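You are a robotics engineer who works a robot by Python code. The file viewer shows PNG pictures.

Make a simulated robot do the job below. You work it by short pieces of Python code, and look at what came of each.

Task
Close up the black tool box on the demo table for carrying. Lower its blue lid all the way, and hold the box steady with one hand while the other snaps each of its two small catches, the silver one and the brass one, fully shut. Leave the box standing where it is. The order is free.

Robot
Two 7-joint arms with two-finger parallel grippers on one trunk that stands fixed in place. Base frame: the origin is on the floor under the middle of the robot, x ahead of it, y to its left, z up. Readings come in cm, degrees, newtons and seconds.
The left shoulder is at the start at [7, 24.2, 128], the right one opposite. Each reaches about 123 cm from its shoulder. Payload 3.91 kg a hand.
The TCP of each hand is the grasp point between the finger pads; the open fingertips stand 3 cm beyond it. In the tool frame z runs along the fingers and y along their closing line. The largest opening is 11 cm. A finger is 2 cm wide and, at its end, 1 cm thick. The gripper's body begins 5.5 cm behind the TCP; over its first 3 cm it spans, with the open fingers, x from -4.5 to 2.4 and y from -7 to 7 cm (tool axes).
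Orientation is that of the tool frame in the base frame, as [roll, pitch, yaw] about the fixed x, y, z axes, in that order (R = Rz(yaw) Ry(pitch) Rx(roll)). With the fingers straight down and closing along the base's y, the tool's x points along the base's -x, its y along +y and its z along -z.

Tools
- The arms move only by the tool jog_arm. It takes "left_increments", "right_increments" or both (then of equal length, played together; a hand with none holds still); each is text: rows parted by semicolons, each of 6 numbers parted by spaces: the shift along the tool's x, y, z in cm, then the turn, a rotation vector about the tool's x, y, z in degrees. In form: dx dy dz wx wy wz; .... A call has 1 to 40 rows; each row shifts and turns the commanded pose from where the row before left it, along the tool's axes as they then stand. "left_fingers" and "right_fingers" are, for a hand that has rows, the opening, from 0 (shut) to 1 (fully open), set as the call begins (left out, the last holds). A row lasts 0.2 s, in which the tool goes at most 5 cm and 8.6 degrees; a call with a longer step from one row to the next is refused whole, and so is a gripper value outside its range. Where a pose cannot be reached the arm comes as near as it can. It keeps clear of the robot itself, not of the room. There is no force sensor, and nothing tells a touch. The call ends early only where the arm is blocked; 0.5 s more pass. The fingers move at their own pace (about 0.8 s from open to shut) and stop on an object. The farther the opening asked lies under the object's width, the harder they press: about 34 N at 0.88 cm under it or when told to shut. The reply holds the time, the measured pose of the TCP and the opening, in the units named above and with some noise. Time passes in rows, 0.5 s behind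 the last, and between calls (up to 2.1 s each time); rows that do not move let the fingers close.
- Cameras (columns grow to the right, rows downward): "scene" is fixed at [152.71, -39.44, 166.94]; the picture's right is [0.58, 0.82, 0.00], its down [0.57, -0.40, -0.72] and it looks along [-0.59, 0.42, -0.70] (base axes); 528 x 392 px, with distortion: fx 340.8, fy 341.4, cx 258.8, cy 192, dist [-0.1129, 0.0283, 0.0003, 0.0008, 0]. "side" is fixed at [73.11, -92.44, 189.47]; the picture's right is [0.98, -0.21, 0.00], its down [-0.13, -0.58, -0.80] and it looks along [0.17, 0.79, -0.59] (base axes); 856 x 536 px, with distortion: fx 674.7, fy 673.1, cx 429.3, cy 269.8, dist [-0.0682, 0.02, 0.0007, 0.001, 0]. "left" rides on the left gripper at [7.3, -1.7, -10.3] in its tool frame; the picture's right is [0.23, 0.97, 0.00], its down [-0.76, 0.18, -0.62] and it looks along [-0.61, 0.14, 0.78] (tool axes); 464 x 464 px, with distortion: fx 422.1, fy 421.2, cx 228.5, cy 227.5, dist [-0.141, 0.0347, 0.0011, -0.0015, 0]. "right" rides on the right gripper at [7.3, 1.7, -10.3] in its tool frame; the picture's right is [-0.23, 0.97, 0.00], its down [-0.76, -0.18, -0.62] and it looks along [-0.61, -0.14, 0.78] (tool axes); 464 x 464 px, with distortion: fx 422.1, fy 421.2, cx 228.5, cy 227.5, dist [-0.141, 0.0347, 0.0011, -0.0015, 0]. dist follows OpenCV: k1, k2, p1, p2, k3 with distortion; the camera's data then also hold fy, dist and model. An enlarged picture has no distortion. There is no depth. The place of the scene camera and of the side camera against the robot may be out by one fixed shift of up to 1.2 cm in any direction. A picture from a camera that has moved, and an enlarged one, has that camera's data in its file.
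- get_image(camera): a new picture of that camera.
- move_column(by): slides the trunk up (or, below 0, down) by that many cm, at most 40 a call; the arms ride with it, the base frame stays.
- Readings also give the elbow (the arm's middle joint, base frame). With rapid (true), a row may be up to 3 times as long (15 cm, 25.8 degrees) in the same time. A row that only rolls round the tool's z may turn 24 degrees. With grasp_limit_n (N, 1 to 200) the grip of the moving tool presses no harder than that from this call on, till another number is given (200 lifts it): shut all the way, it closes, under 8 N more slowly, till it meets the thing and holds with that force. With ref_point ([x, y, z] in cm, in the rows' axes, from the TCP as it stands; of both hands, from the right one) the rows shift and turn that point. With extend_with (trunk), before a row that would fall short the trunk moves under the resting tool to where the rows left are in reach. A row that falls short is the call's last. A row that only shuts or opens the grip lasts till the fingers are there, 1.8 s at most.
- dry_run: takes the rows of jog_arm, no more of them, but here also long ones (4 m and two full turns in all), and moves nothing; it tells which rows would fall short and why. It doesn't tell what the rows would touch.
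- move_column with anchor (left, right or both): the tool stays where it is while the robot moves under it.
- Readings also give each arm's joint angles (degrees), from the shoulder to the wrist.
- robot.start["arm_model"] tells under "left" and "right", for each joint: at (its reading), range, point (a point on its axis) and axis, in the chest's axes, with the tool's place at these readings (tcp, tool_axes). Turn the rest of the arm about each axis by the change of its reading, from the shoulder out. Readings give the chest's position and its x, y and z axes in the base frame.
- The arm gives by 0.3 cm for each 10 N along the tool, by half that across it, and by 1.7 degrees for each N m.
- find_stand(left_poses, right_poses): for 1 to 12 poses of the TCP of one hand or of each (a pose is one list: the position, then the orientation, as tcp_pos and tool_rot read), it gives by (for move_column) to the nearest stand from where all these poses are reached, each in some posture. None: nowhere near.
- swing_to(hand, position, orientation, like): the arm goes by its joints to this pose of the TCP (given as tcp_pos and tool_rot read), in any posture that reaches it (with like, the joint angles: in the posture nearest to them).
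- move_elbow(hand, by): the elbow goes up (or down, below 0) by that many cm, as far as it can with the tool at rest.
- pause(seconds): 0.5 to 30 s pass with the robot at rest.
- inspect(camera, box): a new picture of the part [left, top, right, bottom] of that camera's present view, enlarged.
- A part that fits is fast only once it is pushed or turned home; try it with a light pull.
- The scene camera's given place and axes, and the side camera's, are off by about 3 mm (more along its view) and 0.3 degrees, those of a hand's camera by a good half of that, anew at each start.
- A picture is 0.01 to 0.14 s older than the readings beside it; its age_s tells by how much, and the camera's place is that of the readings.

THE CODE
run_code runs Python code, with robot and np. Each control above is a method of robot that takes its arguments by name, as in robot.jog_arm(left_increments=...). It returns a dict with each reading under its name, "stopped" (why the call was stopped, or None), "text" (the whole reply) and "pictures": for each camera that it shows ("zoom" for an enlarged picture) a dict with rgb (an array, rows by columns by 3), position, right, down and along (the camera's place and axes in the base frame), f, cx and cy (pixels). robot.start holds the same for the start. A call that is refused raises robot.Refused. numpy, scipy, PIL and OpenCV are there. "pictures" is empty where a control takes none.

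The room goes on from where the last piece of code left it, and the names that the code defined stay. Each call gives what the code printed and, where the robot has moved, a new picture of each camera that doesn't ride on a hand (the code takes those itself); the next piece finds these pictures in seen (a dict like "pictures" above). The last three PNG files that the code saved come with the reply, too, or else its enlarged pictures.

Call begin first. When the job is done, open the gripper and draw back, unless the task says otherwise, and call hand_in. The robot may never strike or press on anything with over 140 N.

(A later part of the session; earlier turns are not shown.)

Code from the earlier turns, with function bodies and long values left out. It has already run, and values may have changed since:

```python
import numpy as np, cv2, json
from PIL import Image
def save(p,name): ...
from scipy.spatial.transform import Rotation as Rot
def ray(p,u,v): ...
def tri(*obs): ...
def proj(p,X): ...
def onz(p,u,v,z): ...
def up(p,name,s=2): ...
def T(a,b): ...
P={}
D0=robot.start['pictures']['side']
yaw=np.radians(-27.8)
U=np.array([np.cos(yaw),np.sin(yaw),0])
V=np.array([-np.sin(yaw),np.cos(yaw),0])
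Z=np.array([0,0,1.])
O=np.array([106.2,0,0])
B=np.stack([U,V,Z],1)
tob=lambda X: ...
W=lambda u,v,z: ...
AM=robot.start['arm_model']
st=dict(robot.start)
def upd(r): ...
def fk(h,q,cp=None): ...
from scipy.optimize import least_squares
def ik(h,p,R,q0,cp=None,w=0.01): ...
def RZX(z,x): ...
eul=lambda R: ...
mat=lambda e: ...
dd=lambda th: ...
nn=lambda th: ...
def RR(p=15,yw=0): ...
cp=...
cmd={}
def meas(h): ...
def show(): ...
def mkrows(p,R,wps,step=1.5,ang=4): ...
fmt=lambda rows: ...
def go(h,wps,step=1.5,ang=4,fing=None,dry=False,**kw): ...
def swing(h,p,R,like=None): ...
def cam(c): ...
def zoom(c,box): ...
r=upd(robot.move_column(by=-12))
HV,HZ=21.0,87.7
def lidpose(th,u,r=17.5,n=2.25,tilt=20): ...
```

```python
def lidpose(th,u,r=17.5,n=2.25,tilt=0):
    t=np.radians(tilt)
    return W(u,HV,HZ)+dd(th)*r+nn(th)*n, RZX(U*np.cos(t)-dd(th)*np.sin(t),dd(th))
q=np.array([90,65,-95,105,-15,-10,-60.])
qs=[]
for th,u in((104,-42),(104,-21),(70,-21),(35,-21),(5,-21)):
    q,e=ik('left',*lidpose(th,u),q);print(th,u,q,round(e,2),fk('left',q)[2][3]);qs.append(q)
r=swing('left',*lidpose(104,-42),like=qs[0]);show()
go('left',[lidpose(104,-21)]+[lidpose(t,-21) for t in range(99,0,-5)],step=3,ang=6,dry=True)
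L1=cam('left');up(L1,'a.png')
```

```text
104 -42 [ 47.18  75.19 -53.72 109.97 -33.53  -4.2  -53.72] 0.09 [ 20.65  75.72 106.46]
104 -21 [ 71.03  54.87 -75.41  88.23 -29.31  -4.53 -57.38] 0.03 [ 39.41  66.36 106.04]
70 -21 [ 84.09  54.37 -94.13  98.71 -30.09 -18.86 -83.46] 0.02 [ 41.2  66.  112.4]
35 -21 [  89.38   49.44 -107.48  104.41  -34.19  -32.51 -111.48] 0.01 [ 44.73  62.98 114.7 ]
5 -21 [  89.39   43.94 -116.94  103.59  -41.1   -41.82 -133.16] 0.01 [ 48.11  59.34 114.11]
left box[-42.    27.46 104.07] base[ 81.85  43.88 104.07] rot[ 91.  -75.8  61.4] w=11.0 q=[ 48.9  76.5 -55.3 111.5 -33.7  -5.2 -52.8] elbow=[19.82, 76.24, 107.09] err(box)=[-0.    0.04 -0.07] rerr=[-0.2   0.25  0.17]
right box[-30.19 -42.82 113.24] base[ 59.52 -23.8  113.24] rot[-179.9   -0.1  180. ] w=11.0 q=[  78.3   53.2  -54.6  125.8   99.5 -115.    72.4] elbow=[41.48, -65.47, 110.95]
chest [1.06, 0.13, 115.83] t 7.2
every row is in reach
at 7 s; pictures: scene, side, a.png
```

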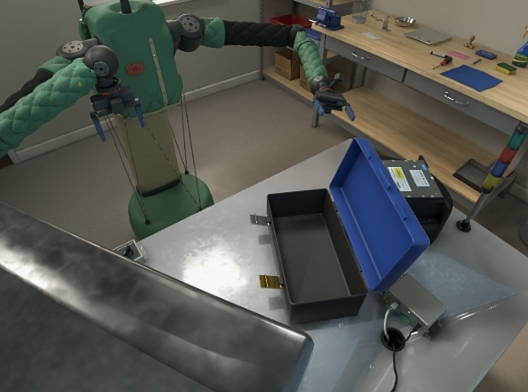

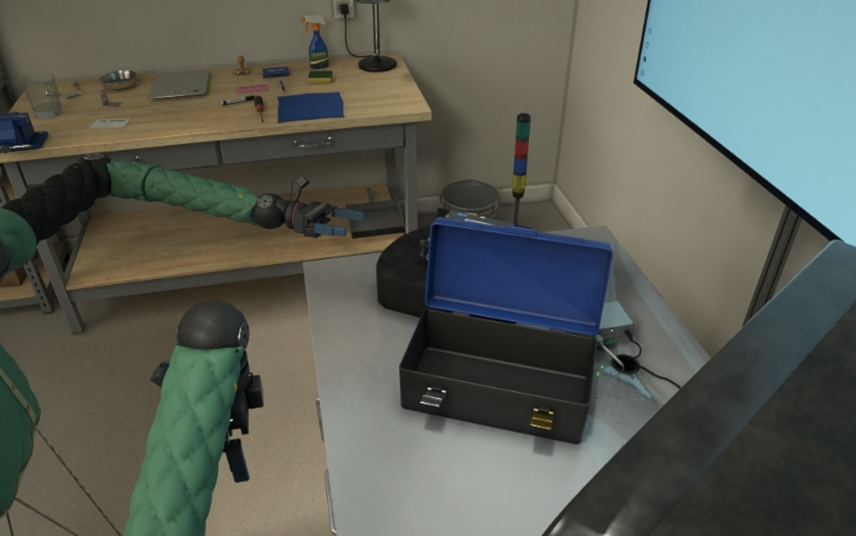

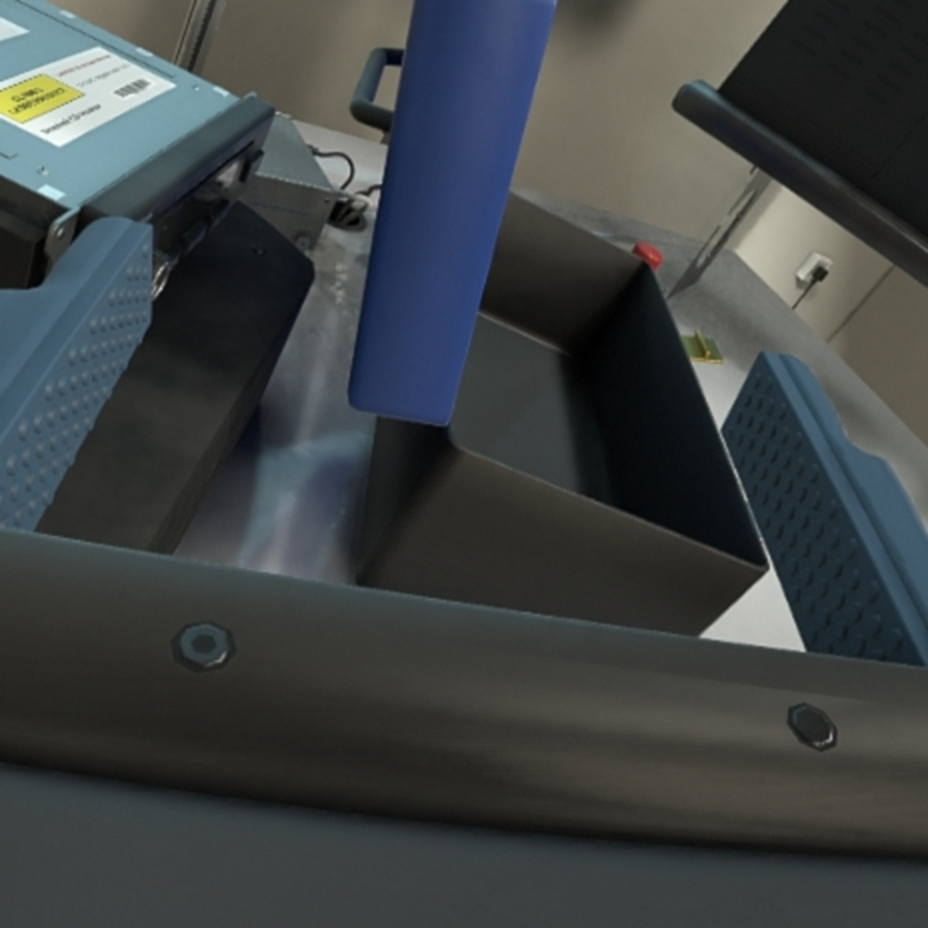

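```python
def model(th=104,du=0,dv=0,dz=0):
    L=[];a=20.0
    def rect(c): 
        for i in range(4):L.append((c[i],c[(i+1)%4]))
    rim=[W(-a,0,87.5),W(a,0,87.5),W(a,20.6,87.5),W(-a,20.6,87.5)];rect(rim)
    for c in rim:L.append((c,c-Z*12.5))
    lp=lambda u,r,n:W(u,HV,HZ)+dd(th)*r+nn(th)*n
    for n in(0,4.5):rect([lp(-a,0.4,n),lp(a,0.4,n),lp(a,21,n),lp(-a,21,n)])
    for uc in(-11.3,11.3):rect([W(uc-2,-1.05,84.45),W(uc+2,-1.05,84.45),W(uc+2,-6.7,85.95),W(uc-2,-6.7,85.95)])
    s=U*du+V*dv+Z*dz
    return [(x+s,y+s) for x,y in L]
def overlay(p,name,L,s=2):
    im=np.array(Image.fromarray(p['rgb']).resize((p['rgb'].shape[1]*s,p['rgb'].shape[0]*s),Image.LANCZOS))
    for a,b in L:
        X=np.linspace(a,b,40);c=(X-p['position']);dep=c@p['along']
        ok=(dep>2)&(np.abs(c@p['right'])<dep*.9)&(np.abs(c@p['down'])<dep*.9)
        if ok.sum()<1:continue
        for x,y in (proj(p,X[ok])+.5)*s-.5: cv2.circle(im,(int(round(x)),int(round(y))),1,(255,60,60),-1)
    Image.fromarray(im).save(name)
overlay(L1,'a.png',model())
p,R=lidpose(104,-30);go('left',[(p+Z*3,R)],step=2.5);show()
L2=cam('left');overlay(L2,'b.png',model())
```

```text
left box[-29.96  27.36 106.99] base[ 92.46  38.17 106.99] rot[ 91.  -75.9  61.3] w=11.0 q=[ 74.7  66.1 -79.  101.2 -22.3  -7.1 -60.3] elbow=[31.32, 72.18, 109.83] err(box)=[ 0.04 -0.06 -0.15] rerr=[-0.1   0.24  0.07]
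right box[-30.18 -42.83 113.23] base[ 59.53 -23.81 113.23] rot[-179.9   -0.1  180. ] w=11.0 q=[  78.4   53.2  -54.6  125.9   99.6 -115.    72.6] elbow=[41.27, -65.62, 111.08]
chest [1.05, 0.02, 115.81] t 8.7
at 9 s; pictures: scene, side, a.png, b.png
```

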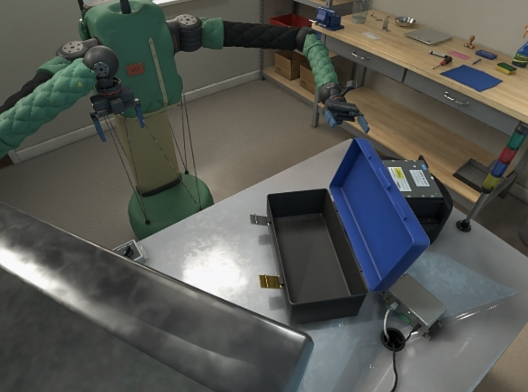

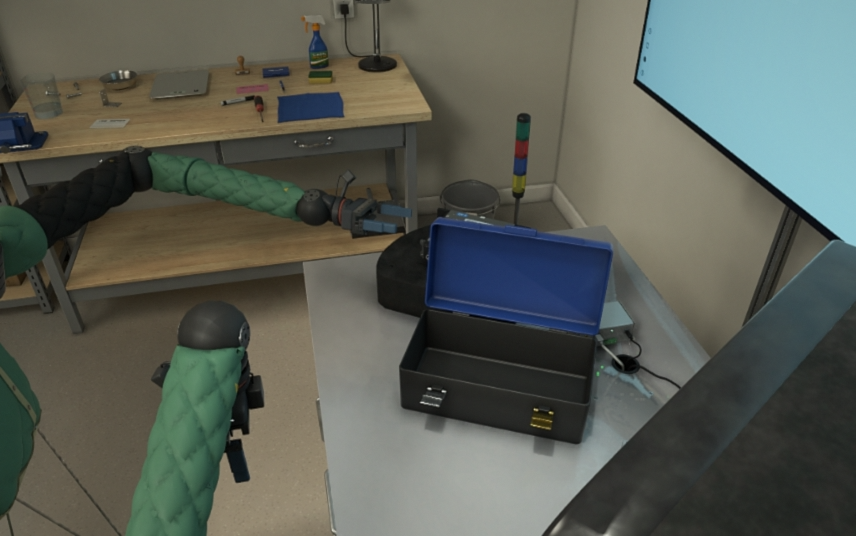

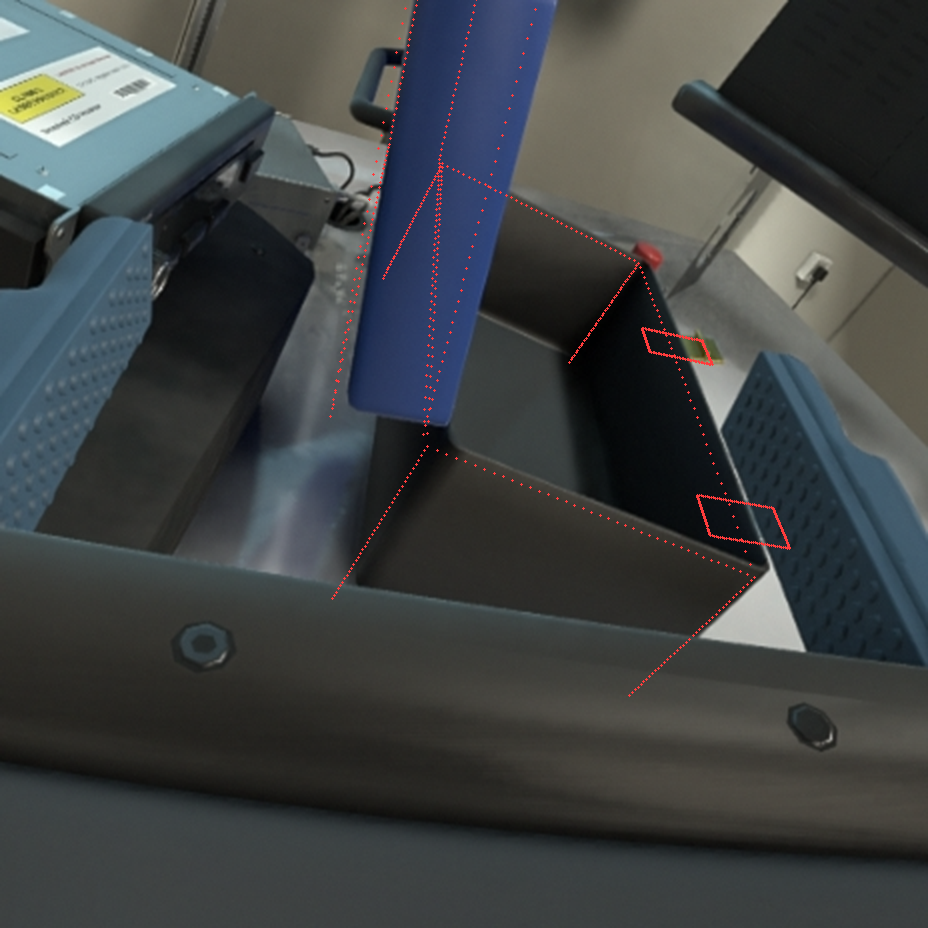

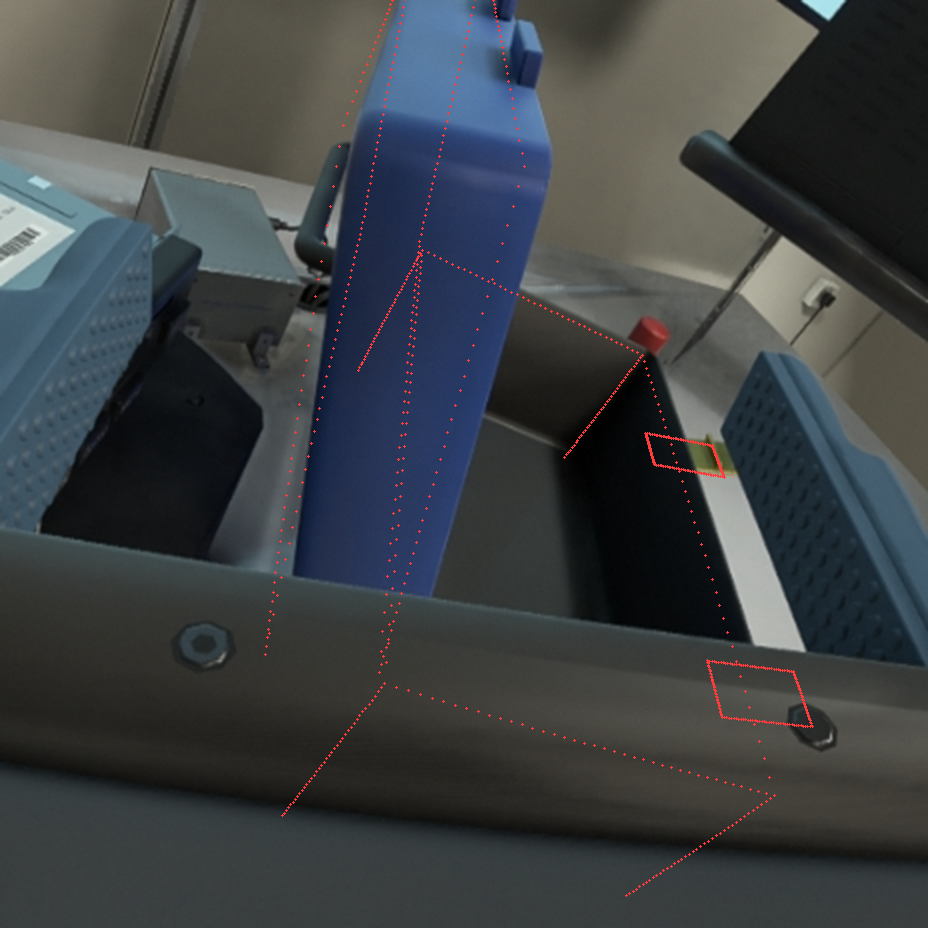

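```python
h2=lambda u,v:((u+.5)/2-.5,(v+.5)/2-.5)
print(tri((L1,*h2(685,92)),(L2,*h2(692,145))))
print(tri((L1,*h2(783,3)),(L2,*h2(815,45))))
print('red',tri((L1,*h2(648,250)),(L2,*h2(651,327))))
print('pole',tri((L1,*h2(668,298)),(L2,*h2(675,360))),tri((L1,*h2(757,172)),(L2,*h2(770,230))))
print(proj(L1,[145.6,-28.9,137.3])*2,proj(L2,[145.6,-28.9,137.3])*2)
R1=cam('right');up(R1,'a.png')
q,e=ik('right',W(-8,-28,100),RR(20),np.array([92,48,-110,99,15,12,-110.]));print(q,e,fk('right',q)[2])
```

```text
(array([150.67, -30.65,  98.83]), [0.07, 0.07])
(array([142.11, -27.08, 113.79]), [0.68, 0.68])
red (array([132.3 , -19.7 ,  85.28]), [0.06, 0.06])
pole (array([143.04, -42.96,  74.55]), [0.18, 0.18]) (array([142.96, -42.03,  95.26]), [0.01, 0.01])
[[ 914.72 -217.13]] [[ 952.56 -186.74]]
[ 108.19   52.84 -125.38  100.24   10.59   18.45 -100.04] 0.011466226253970853 [array([  7.01, -15.61, 115.89]), array([  7.01, -24.27, 115.89]), array([ 16.33, -37.19, 118.96]), array([ 41.03, -65.52, 124.8 ]), array([ 54.56, -58.1 , 119.25]), array([ 77.73, -36.83, 106.5 ]), array([ 80.15, -32.26, 104.61])]
at 9 s; pictures: a.png
```

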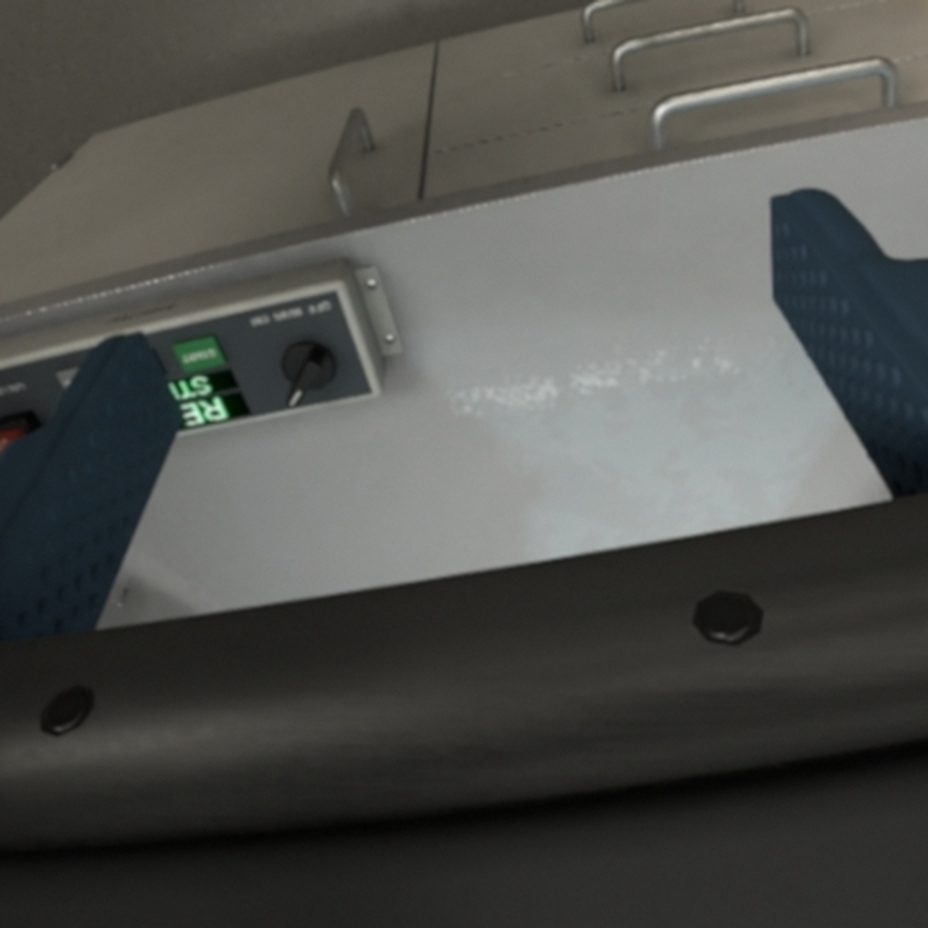

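```python
q,e=ik('right',W(-18,-28,105),RR(15),np.array([92,48,-110,99,15,12,-110.]));print(q,e)
swing('right',W(-18,-28,105),RR(15),like=q);show()
R2=cam('right');overlay(R2,'a.png',model())
go('right',[(W(-4,-24,99),RR(10))],step=2.5);show()
R3=cam('right');overlay(R3,'b.png',model())
```

```text
[ 109.04   58.4  -120.54  114.64   14.59    8.93 -103.83] 0.011758719838000357
left box[-29.92  27.34 106.99] base[ 92.49  38.14 106.99] rot[ 91.1 -75.9  61.3] w=11.0 q=[ 73.9  66.  -78.3 101.1 -22.8  -7.1 -60.2] elbow=[31.39, 72.18, 110.26] err(box)=[ 0.08 -0.07 -0.15] rerr=[-0.1   0.27  0.17]
right box[-18.11 -27.96 104.99] base[ 77.14 -16.29 104.99] rot[179.8 -75.1  62.3] w=11.0 q=[ 110.2   58.9 -121.6  116.    19.3    8.4 -108.8] elbow=[36.63, -69.12, 125.0] err(box)=[-0.11  0.04 -0.01] rerr=[ 0.1  -0.05 -0.09]
chest [0.99, 0.13, 116.15] t 14.1
left box[-29.89  27.42 107.08] base[ 92.55  38.19 107.08] rot[ 91.2 -75.9  61.3] w=11.0 q=[ 73.3  66.  -77.8 101.2 -23.2  -7.1 -60.2] elbow=[31.27, 72.22, 109.85] err(box)=[ 0.11 -0.   -0.06] rerr=[-0.1   0.29  0.26]
right box[ -4.12 -24.08  99.1 ] base[ 91.33 -19.38  99.1 ] rot[179.4 -79.8  62.7] w=11.0 q=[  94.5   51.6 -110.8   93.5   19.7   21.7 -113.5] elbow=[43.16, -64.49, 118.18] err(box)=[-0.12 -0.08  0.1 ] rerr=[-0.2  -0.11 -0.09]
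chest [1.13, 0.12, 116.52] t 16.0
at 16 s; pictures: scene, side, a.png, b.png
```

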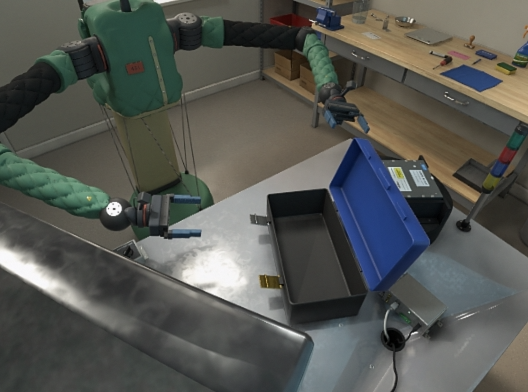

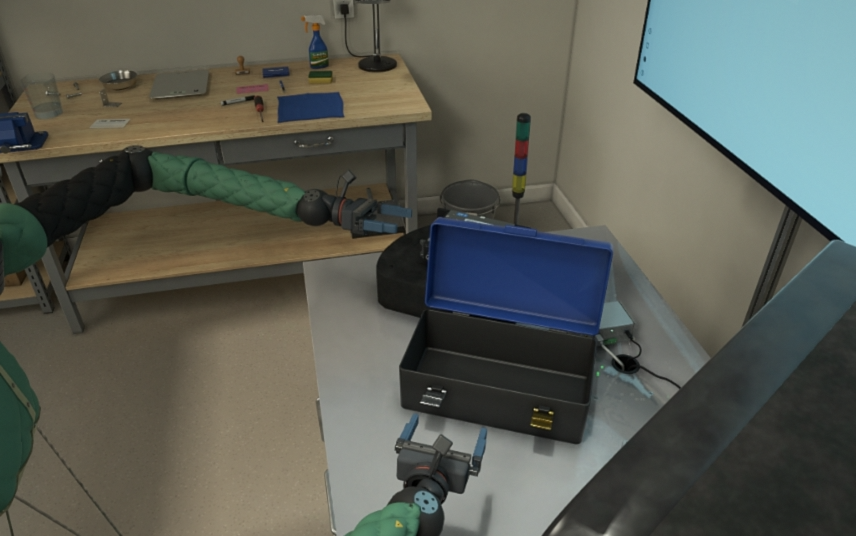

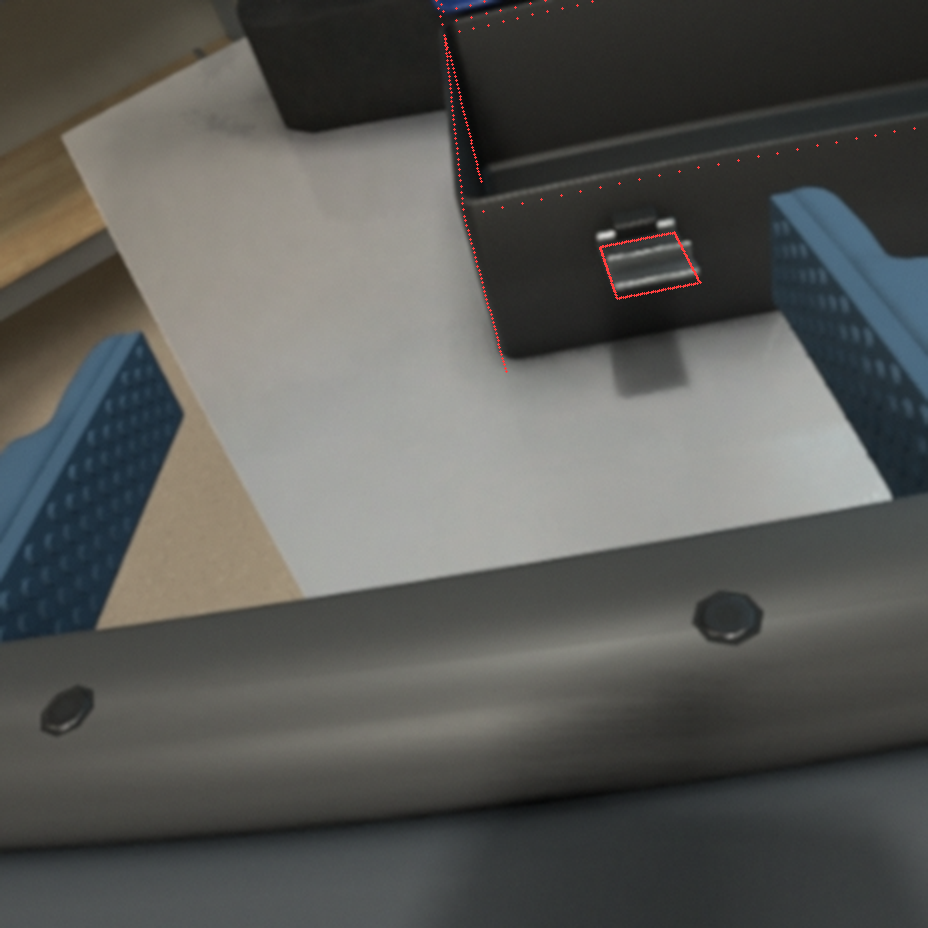

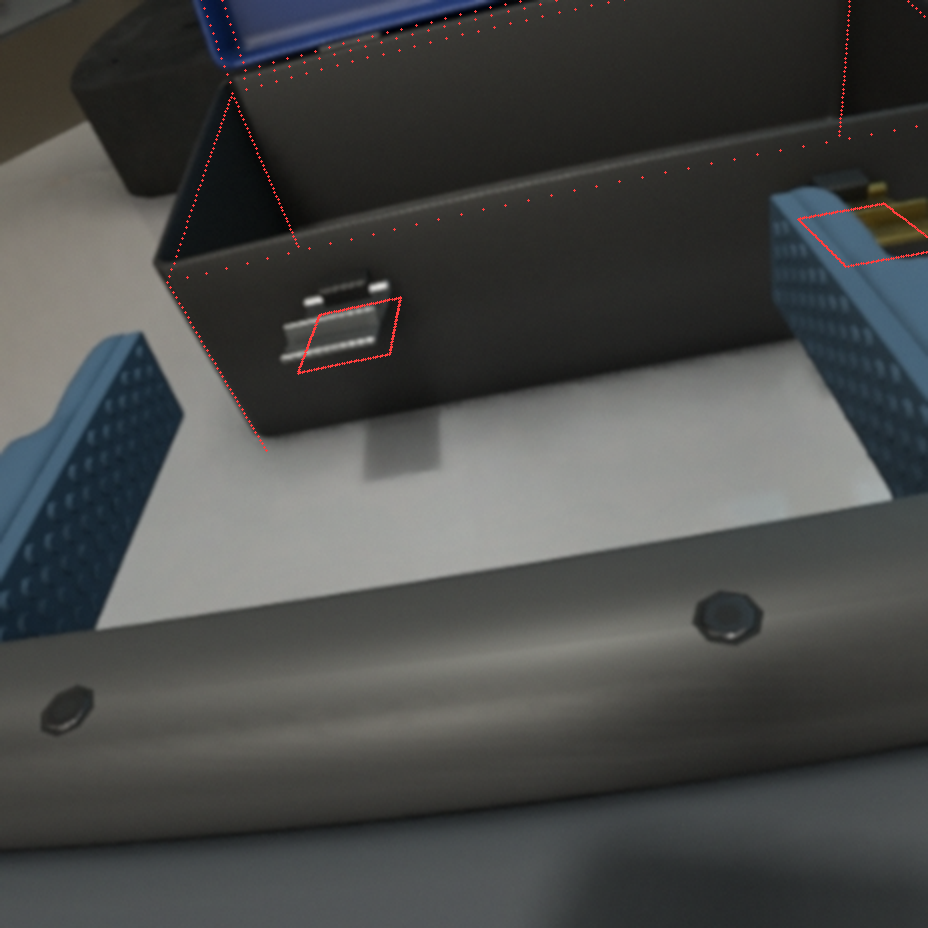

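```python
obs=[(R2,'silvTipL',(614,287)),(R2,'silvTipR',(697,272)),(R2,'silvPinL',(597,239)),(R2,'silvPinR',(675,224)),
(R3,'silvTipL',(281,358)),(R3,'silvTipR',(374,340)),(R3,'silvPinL',(304,304)),(R3,'silvPinR',(388,287)),(R3,'brassPinR',(886,189)),
(L1,'brassTipL',(723,360)),(L1,'brassTipR',(714,339)),(L1,'rimFL',(766,568)),(R2,'rimFL',(463,202)),(R3,'rimFL',(158,264))]
def f(s): return np.concatenate([proj(p,P[k]+B@s)[0]-h2(*uv) for p,k,uv in obs])
s=least_squares(f,np.zeros(3));print(s.x,s.fun.reshape(-1,2))
for a,b in [((614,287),(281,358)),((697,272),(374,340)),((597,239),(304,304)),((675,224),(388,287)),((463,202),(158,264))]:
    X,e=tri((R2,*h2(*a)),(R3,*h2(*b)));print(tob(X),e)
sh=s.x
overlay(L1,'a.png',model(104,*sh));overlay(L2,'b.png',model(104,*sh));overlay(R3,'c.png',model(104,*sh))
```

```text
[-0.24 -0.31  0.99] [[-1.18  0.6 ]
 [-0.51  0.22]
 [-1.84 -0.17]
 [-1.84 -1.48]
 [ 1.51  1.64]
 [ 1.19  1.16]
 [ 1.54  0.84]
 [ 0.77 -1.17]
 [ 0.24 -1.5 ]
 [-1.   -0.63]
 [-1.03 -2.25]
 [ 2.12 -1.35]
 [-0.94 -0.09]
 [-0.52  1.62]]
[-13.42  -7.32  87.35] [0.04, 0.04]
[-9.55 -7.26 87.23] [0.04, 0.04]
[-13.46  -2.01  85.87] [0.05, 0.05]
[-9.44 -2.13 85.92] [0.02, 0.02]
[-19.79  -0.35  88.7 ] [0.08, 0.08]
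at 16 s; pictures: a.png, b.png, c.png
```

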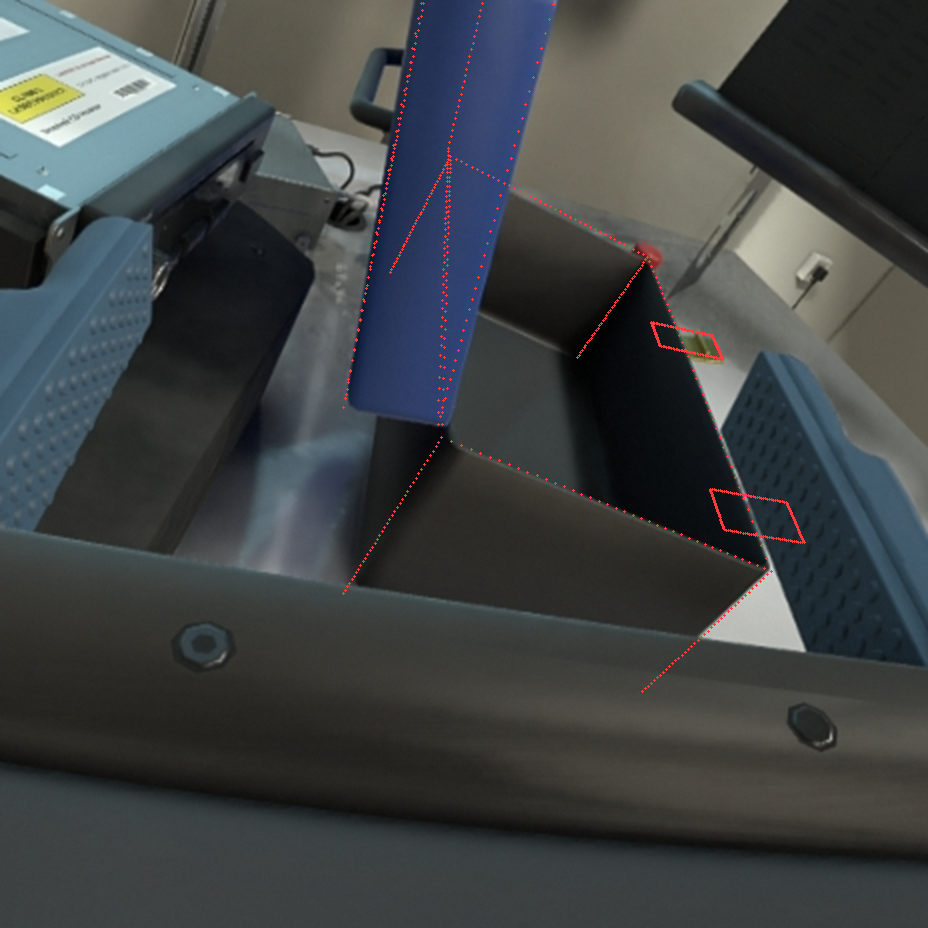

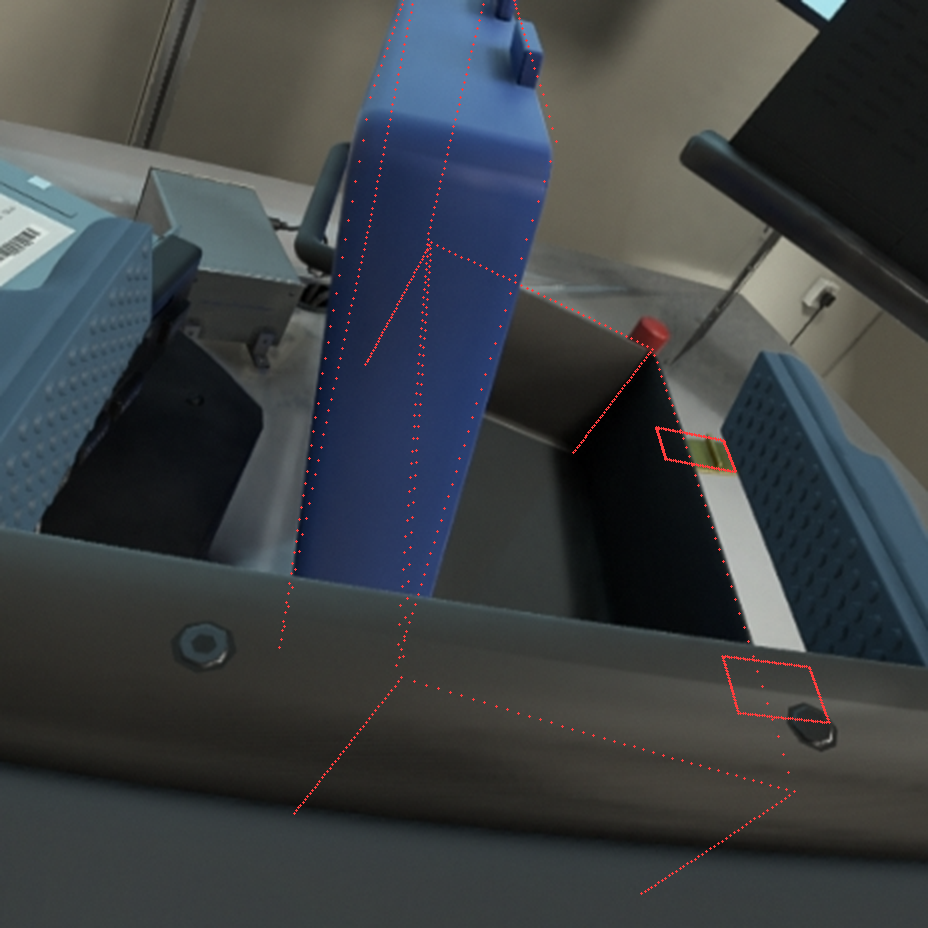

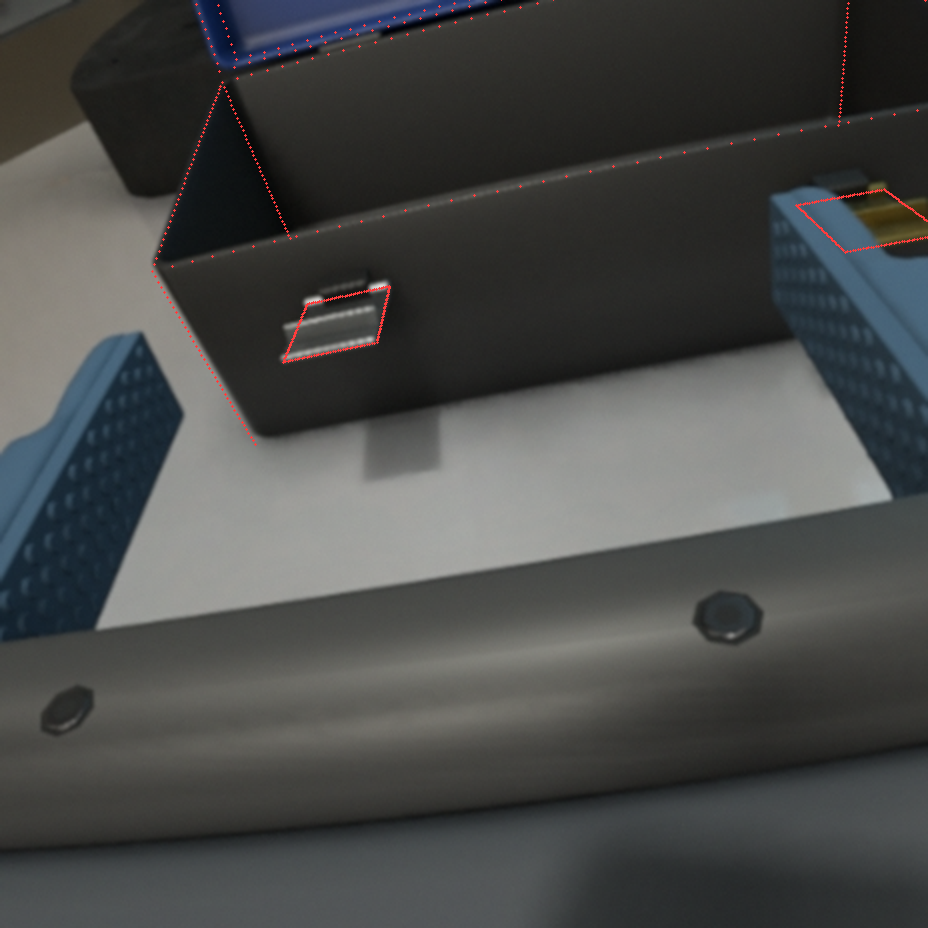

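```python
O=O+B@sh;HV=20.8
go('left',[lidpose(104,-27),lidpose(104,-20.9)],step=1.2);show()
L3=cam('left');overlay(L3,'a.png',model(104))
def fing(h,w,**kw):
    return upd(robot.jog_arm(**{h+'_increments':'0 0 0 0 0 0',h+'_fingers':w/11},**kw))
fing('left',5.8);show()
up(cam('left'),'b.png');save(zoom('side',[340,160,560,340]),'c.png')
```

```text
left box[-20.95  27.25 104.23] base[100.02  33.71 105.22] rot[ 91.2 -75.9  61.3] w=11.0 q=[ 74.   56.5 -78.3  91.4 -24.2  -6.6 -60.7] elbow=[38.52, 67.61, 108.27] err(box)=[-0.05  0.03  0.1 ] rerr=[-0.1   0.29  0.26]
right box[ -3.89 -23.79  98.16] base[ 91.31 -19.39  99.15] rot[179.3 -79.8  62.7] w=11.0 q=[  94.5   51.7 -110.7   93.7   19.7   21.5 -113.5] elbow=[43.16, -64.49, 118.18] err(box)=[-0.13 -0.1   0.15] rerr=[-0.2  -0.12 -0.19]
chest [1.17, 0.02, 116.49] t 18.3
left box[-20.85  27.28 104.26] base[100.13  33.69 105.25] rot[ 90.4 -75.7  61.9] w=5.81 q=[ 73.4  56.4 -77.6  91.3 -24.5  -6.5 -60.7] elbow=[38.92, 67.22, 108.01] err(box)=[0.05 0.06 0.13] rerr=[-0.3   0.1   0.09]
right box[ -3.81 -23.64  98.03] base[ 91.45 -19.3   99.02] rot[179.3 -79.8  62.8] w=11.0 q=[  94.5   51.7 -110.7   93.7   19.7   21.5 -113.4] elbow=[43.16, -64.49, 118.18] err(box)=[-0.05  0.05  0.02] rerr=[-0.2  -0.12 -0.09]
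chest [1.15, 0.04, 116.49] t 19.0
at 19 s; pictures: scene, side, a.png, b.png, c.png
```

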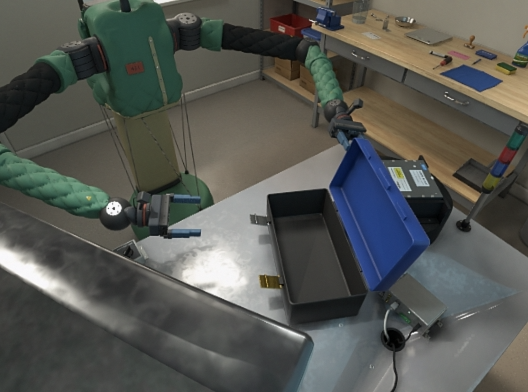

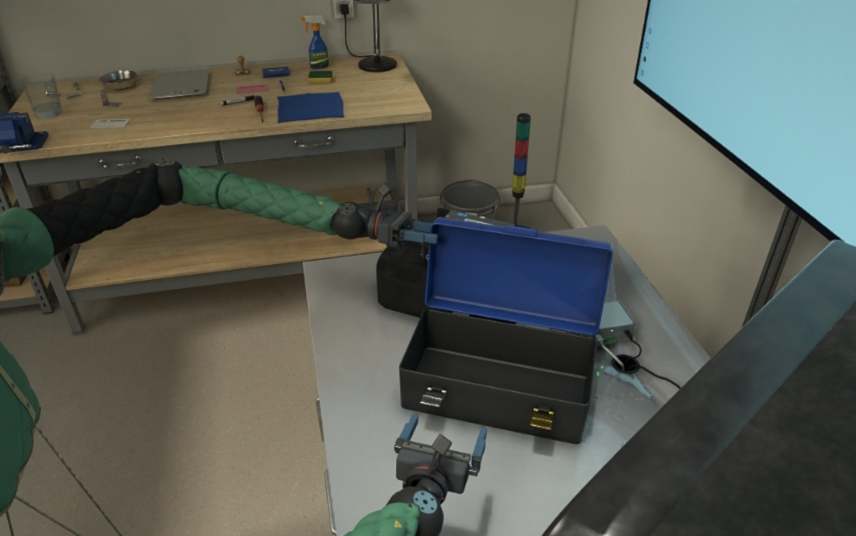

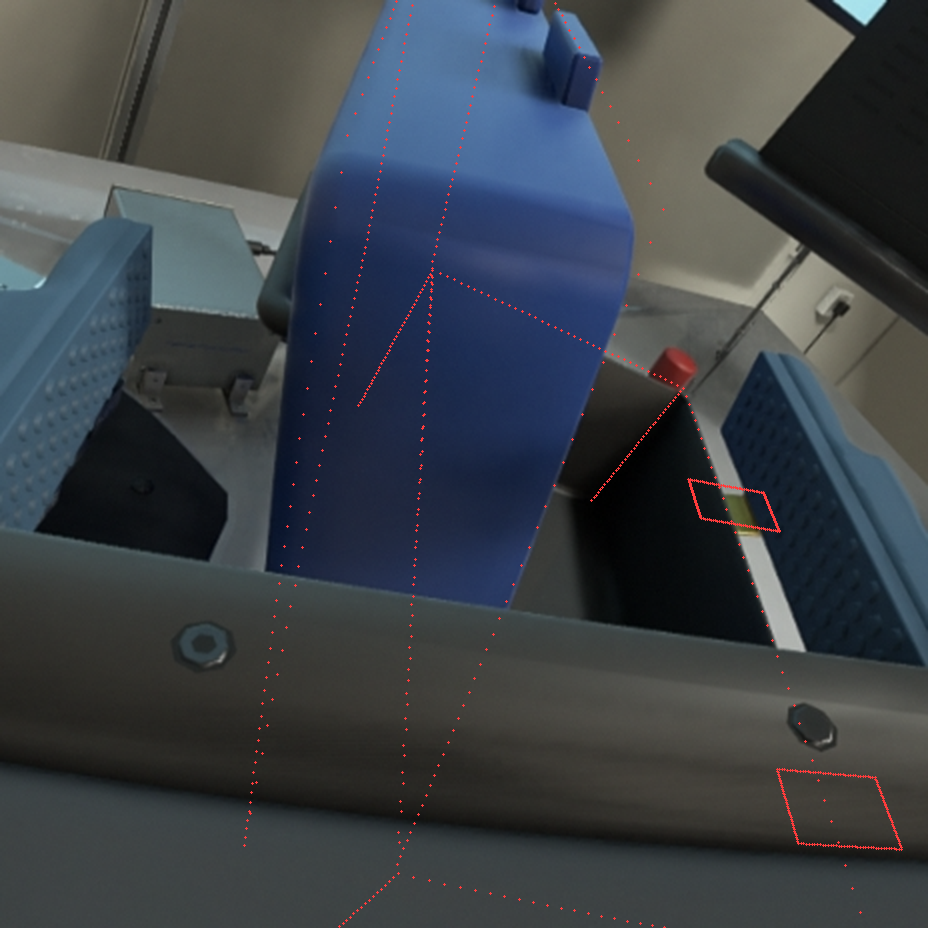

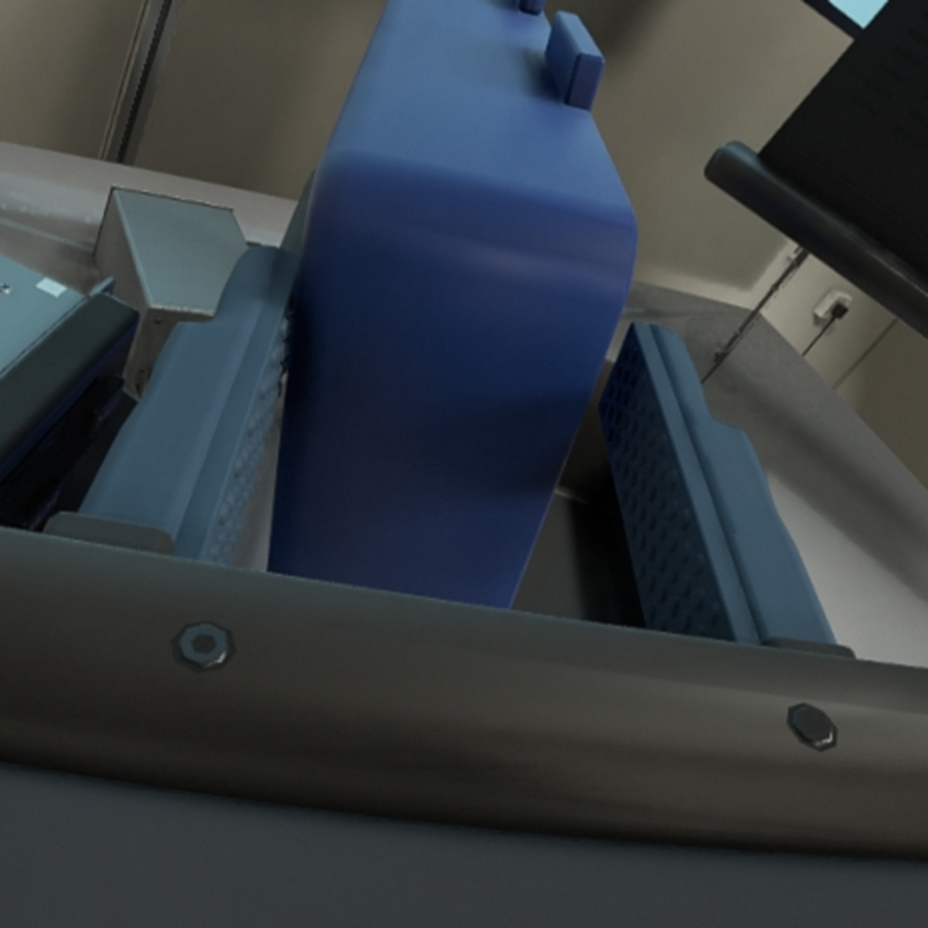

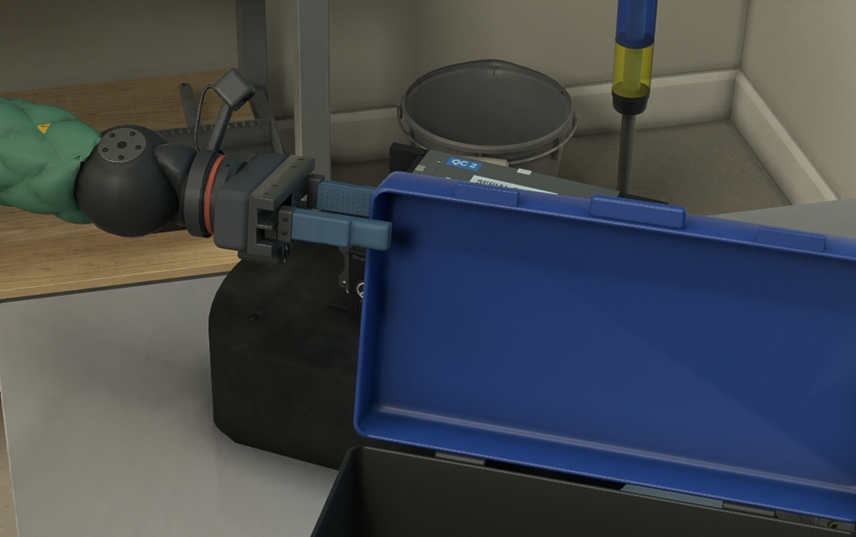

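```python
go('left',[lidpose(t,-20.7) for t in np.arange(102,54.9,-2.35)],step=1.2);show()
L4=cam('left');overlay(L4,'a.png',model(55));save(zoom('side',[340,200,640,460]),'c.png')
```

```text
left box[-20.65  12.67 103.18] base[ 93.49  20.67 104.17] rot[ -90.   -55.3 -117.8] w=5.81 q=[  91.1   53.  -103.9  104.4  -30.2  -27.1  -94.9] elbow=[42.22, 65.16, 116.38] err(box)=[ 0.05  0.06 -0.14] rerr=[-0.3 -0.   0. ]
right box[ -3.85 -23.68  98.13] base[ 91.4  -19.32  99.12] rot[179.3 -79.9  62.7] w=11.0 q=[  94.5   51.7 -110.7   93.7   19.6   21.5 -113.4] elbow=[43.31, -64.46, 118.48] err(box)=[-0.08  0.01  0.12] rerr=[-0.1  -0.12 -0.19]
chest [1.14, -0.03, 116.49] t 24.4
at 24 s; pictures: scene, side, a.png, c.png
```

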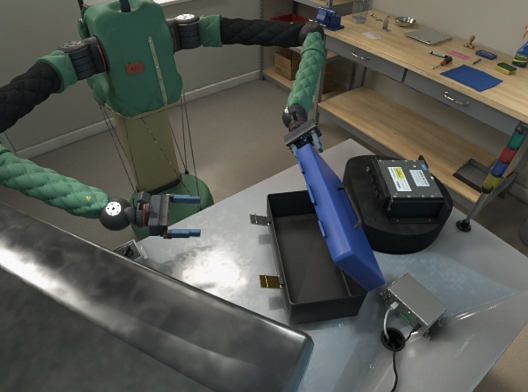

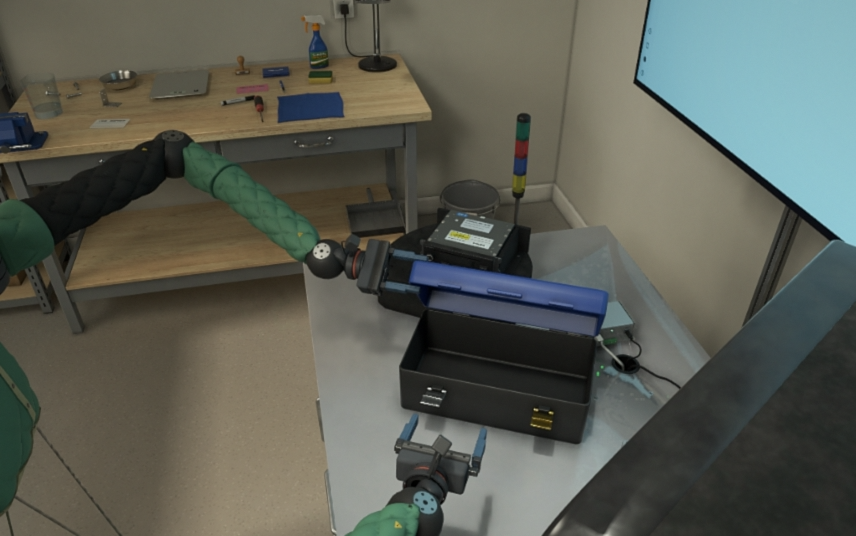

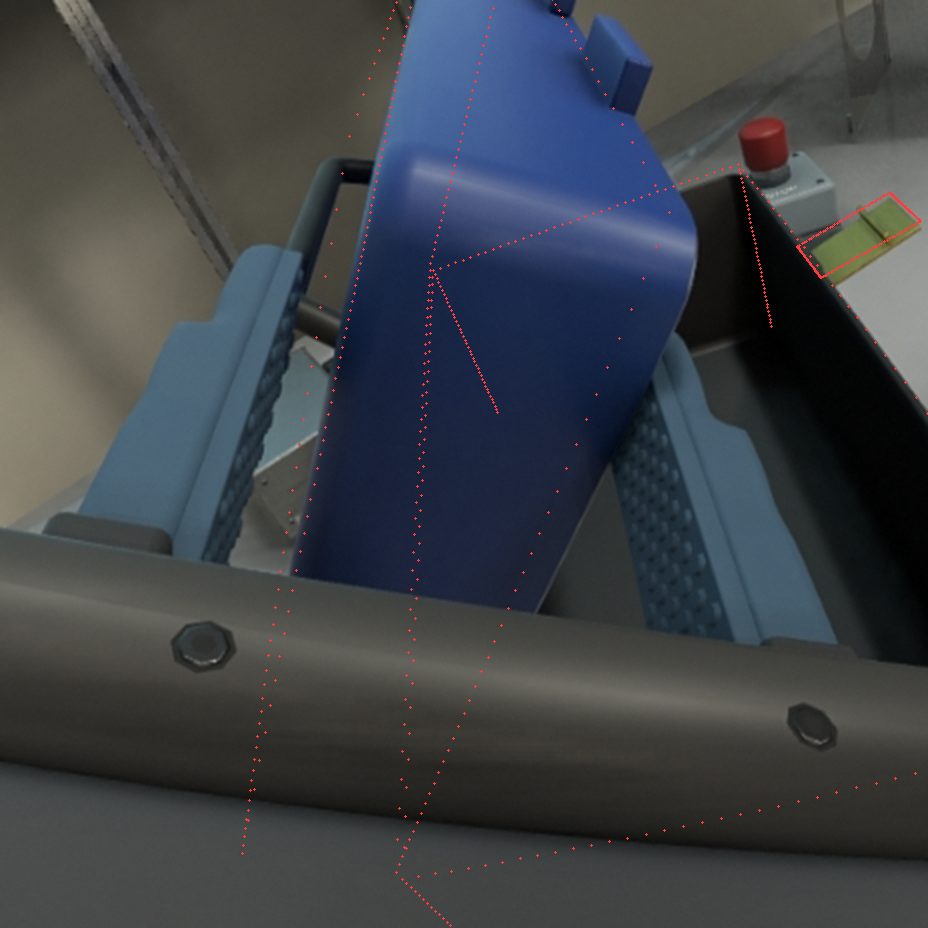

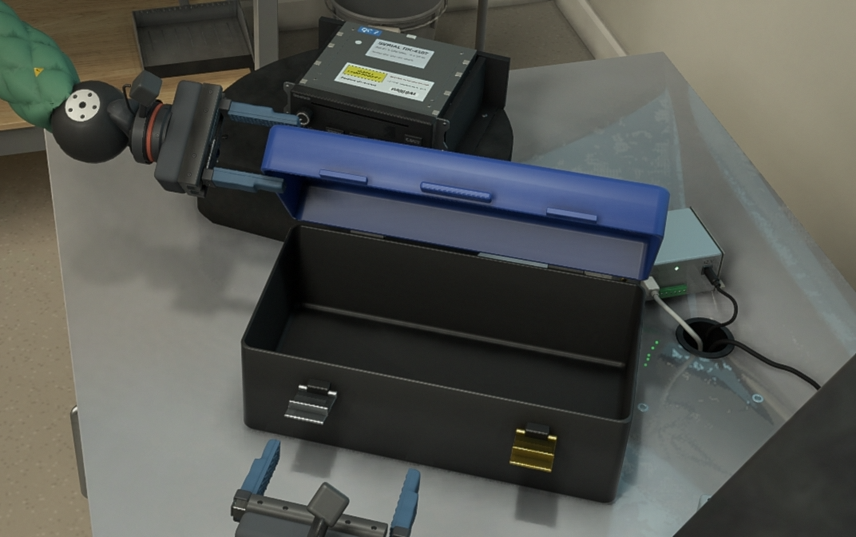

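```python
go('left',[lidpose(t,-20.7) for t in np.linspace(53,10.5,20)],step=1.2)
go('right',[(W(0,-14,92),RR(5))],step=2,fing=0);show()
L5=cam('left');overlay(L5,'a.png',model(8));R4=cam('right');overlay(R4,'b.png',model(8));Dz=zoom('side',[380,280,620,460]);save(Dz,'c.png')
```

```text
left box[-20.79   4.1   93.32] base[89.37 13.16 94.31] rot[ -90.2  -10.5 -117.7] w=5.83 q=[  95.3   44.2 -121.   106.9  -38.1  -43.5 -127.6] elbow=[48.06, 59.56, 117.99] err(box)=[-0.09  0.1   0.22] rerr=[-0.    0.2   0.06]
right box[ -0.09 -13.76  92.1 ] base[ 99.35 -12.29  93.09] rot[-179.9  -85.1   62. ] w=0.0 q=[  82.7   40.4 -101.    78.9   22.8   25.3 -120.2] elbow=[50.18, -56.6, 109.87] err(box)=[-0.09  0.24  0.1 ] rerr=[ 0.1   0.01 -0.1 ]
chest [1.35, 0.0, 116.25] t 30.7
at 31 s; pictures: scene, side, a.png, b.png, c.png
```

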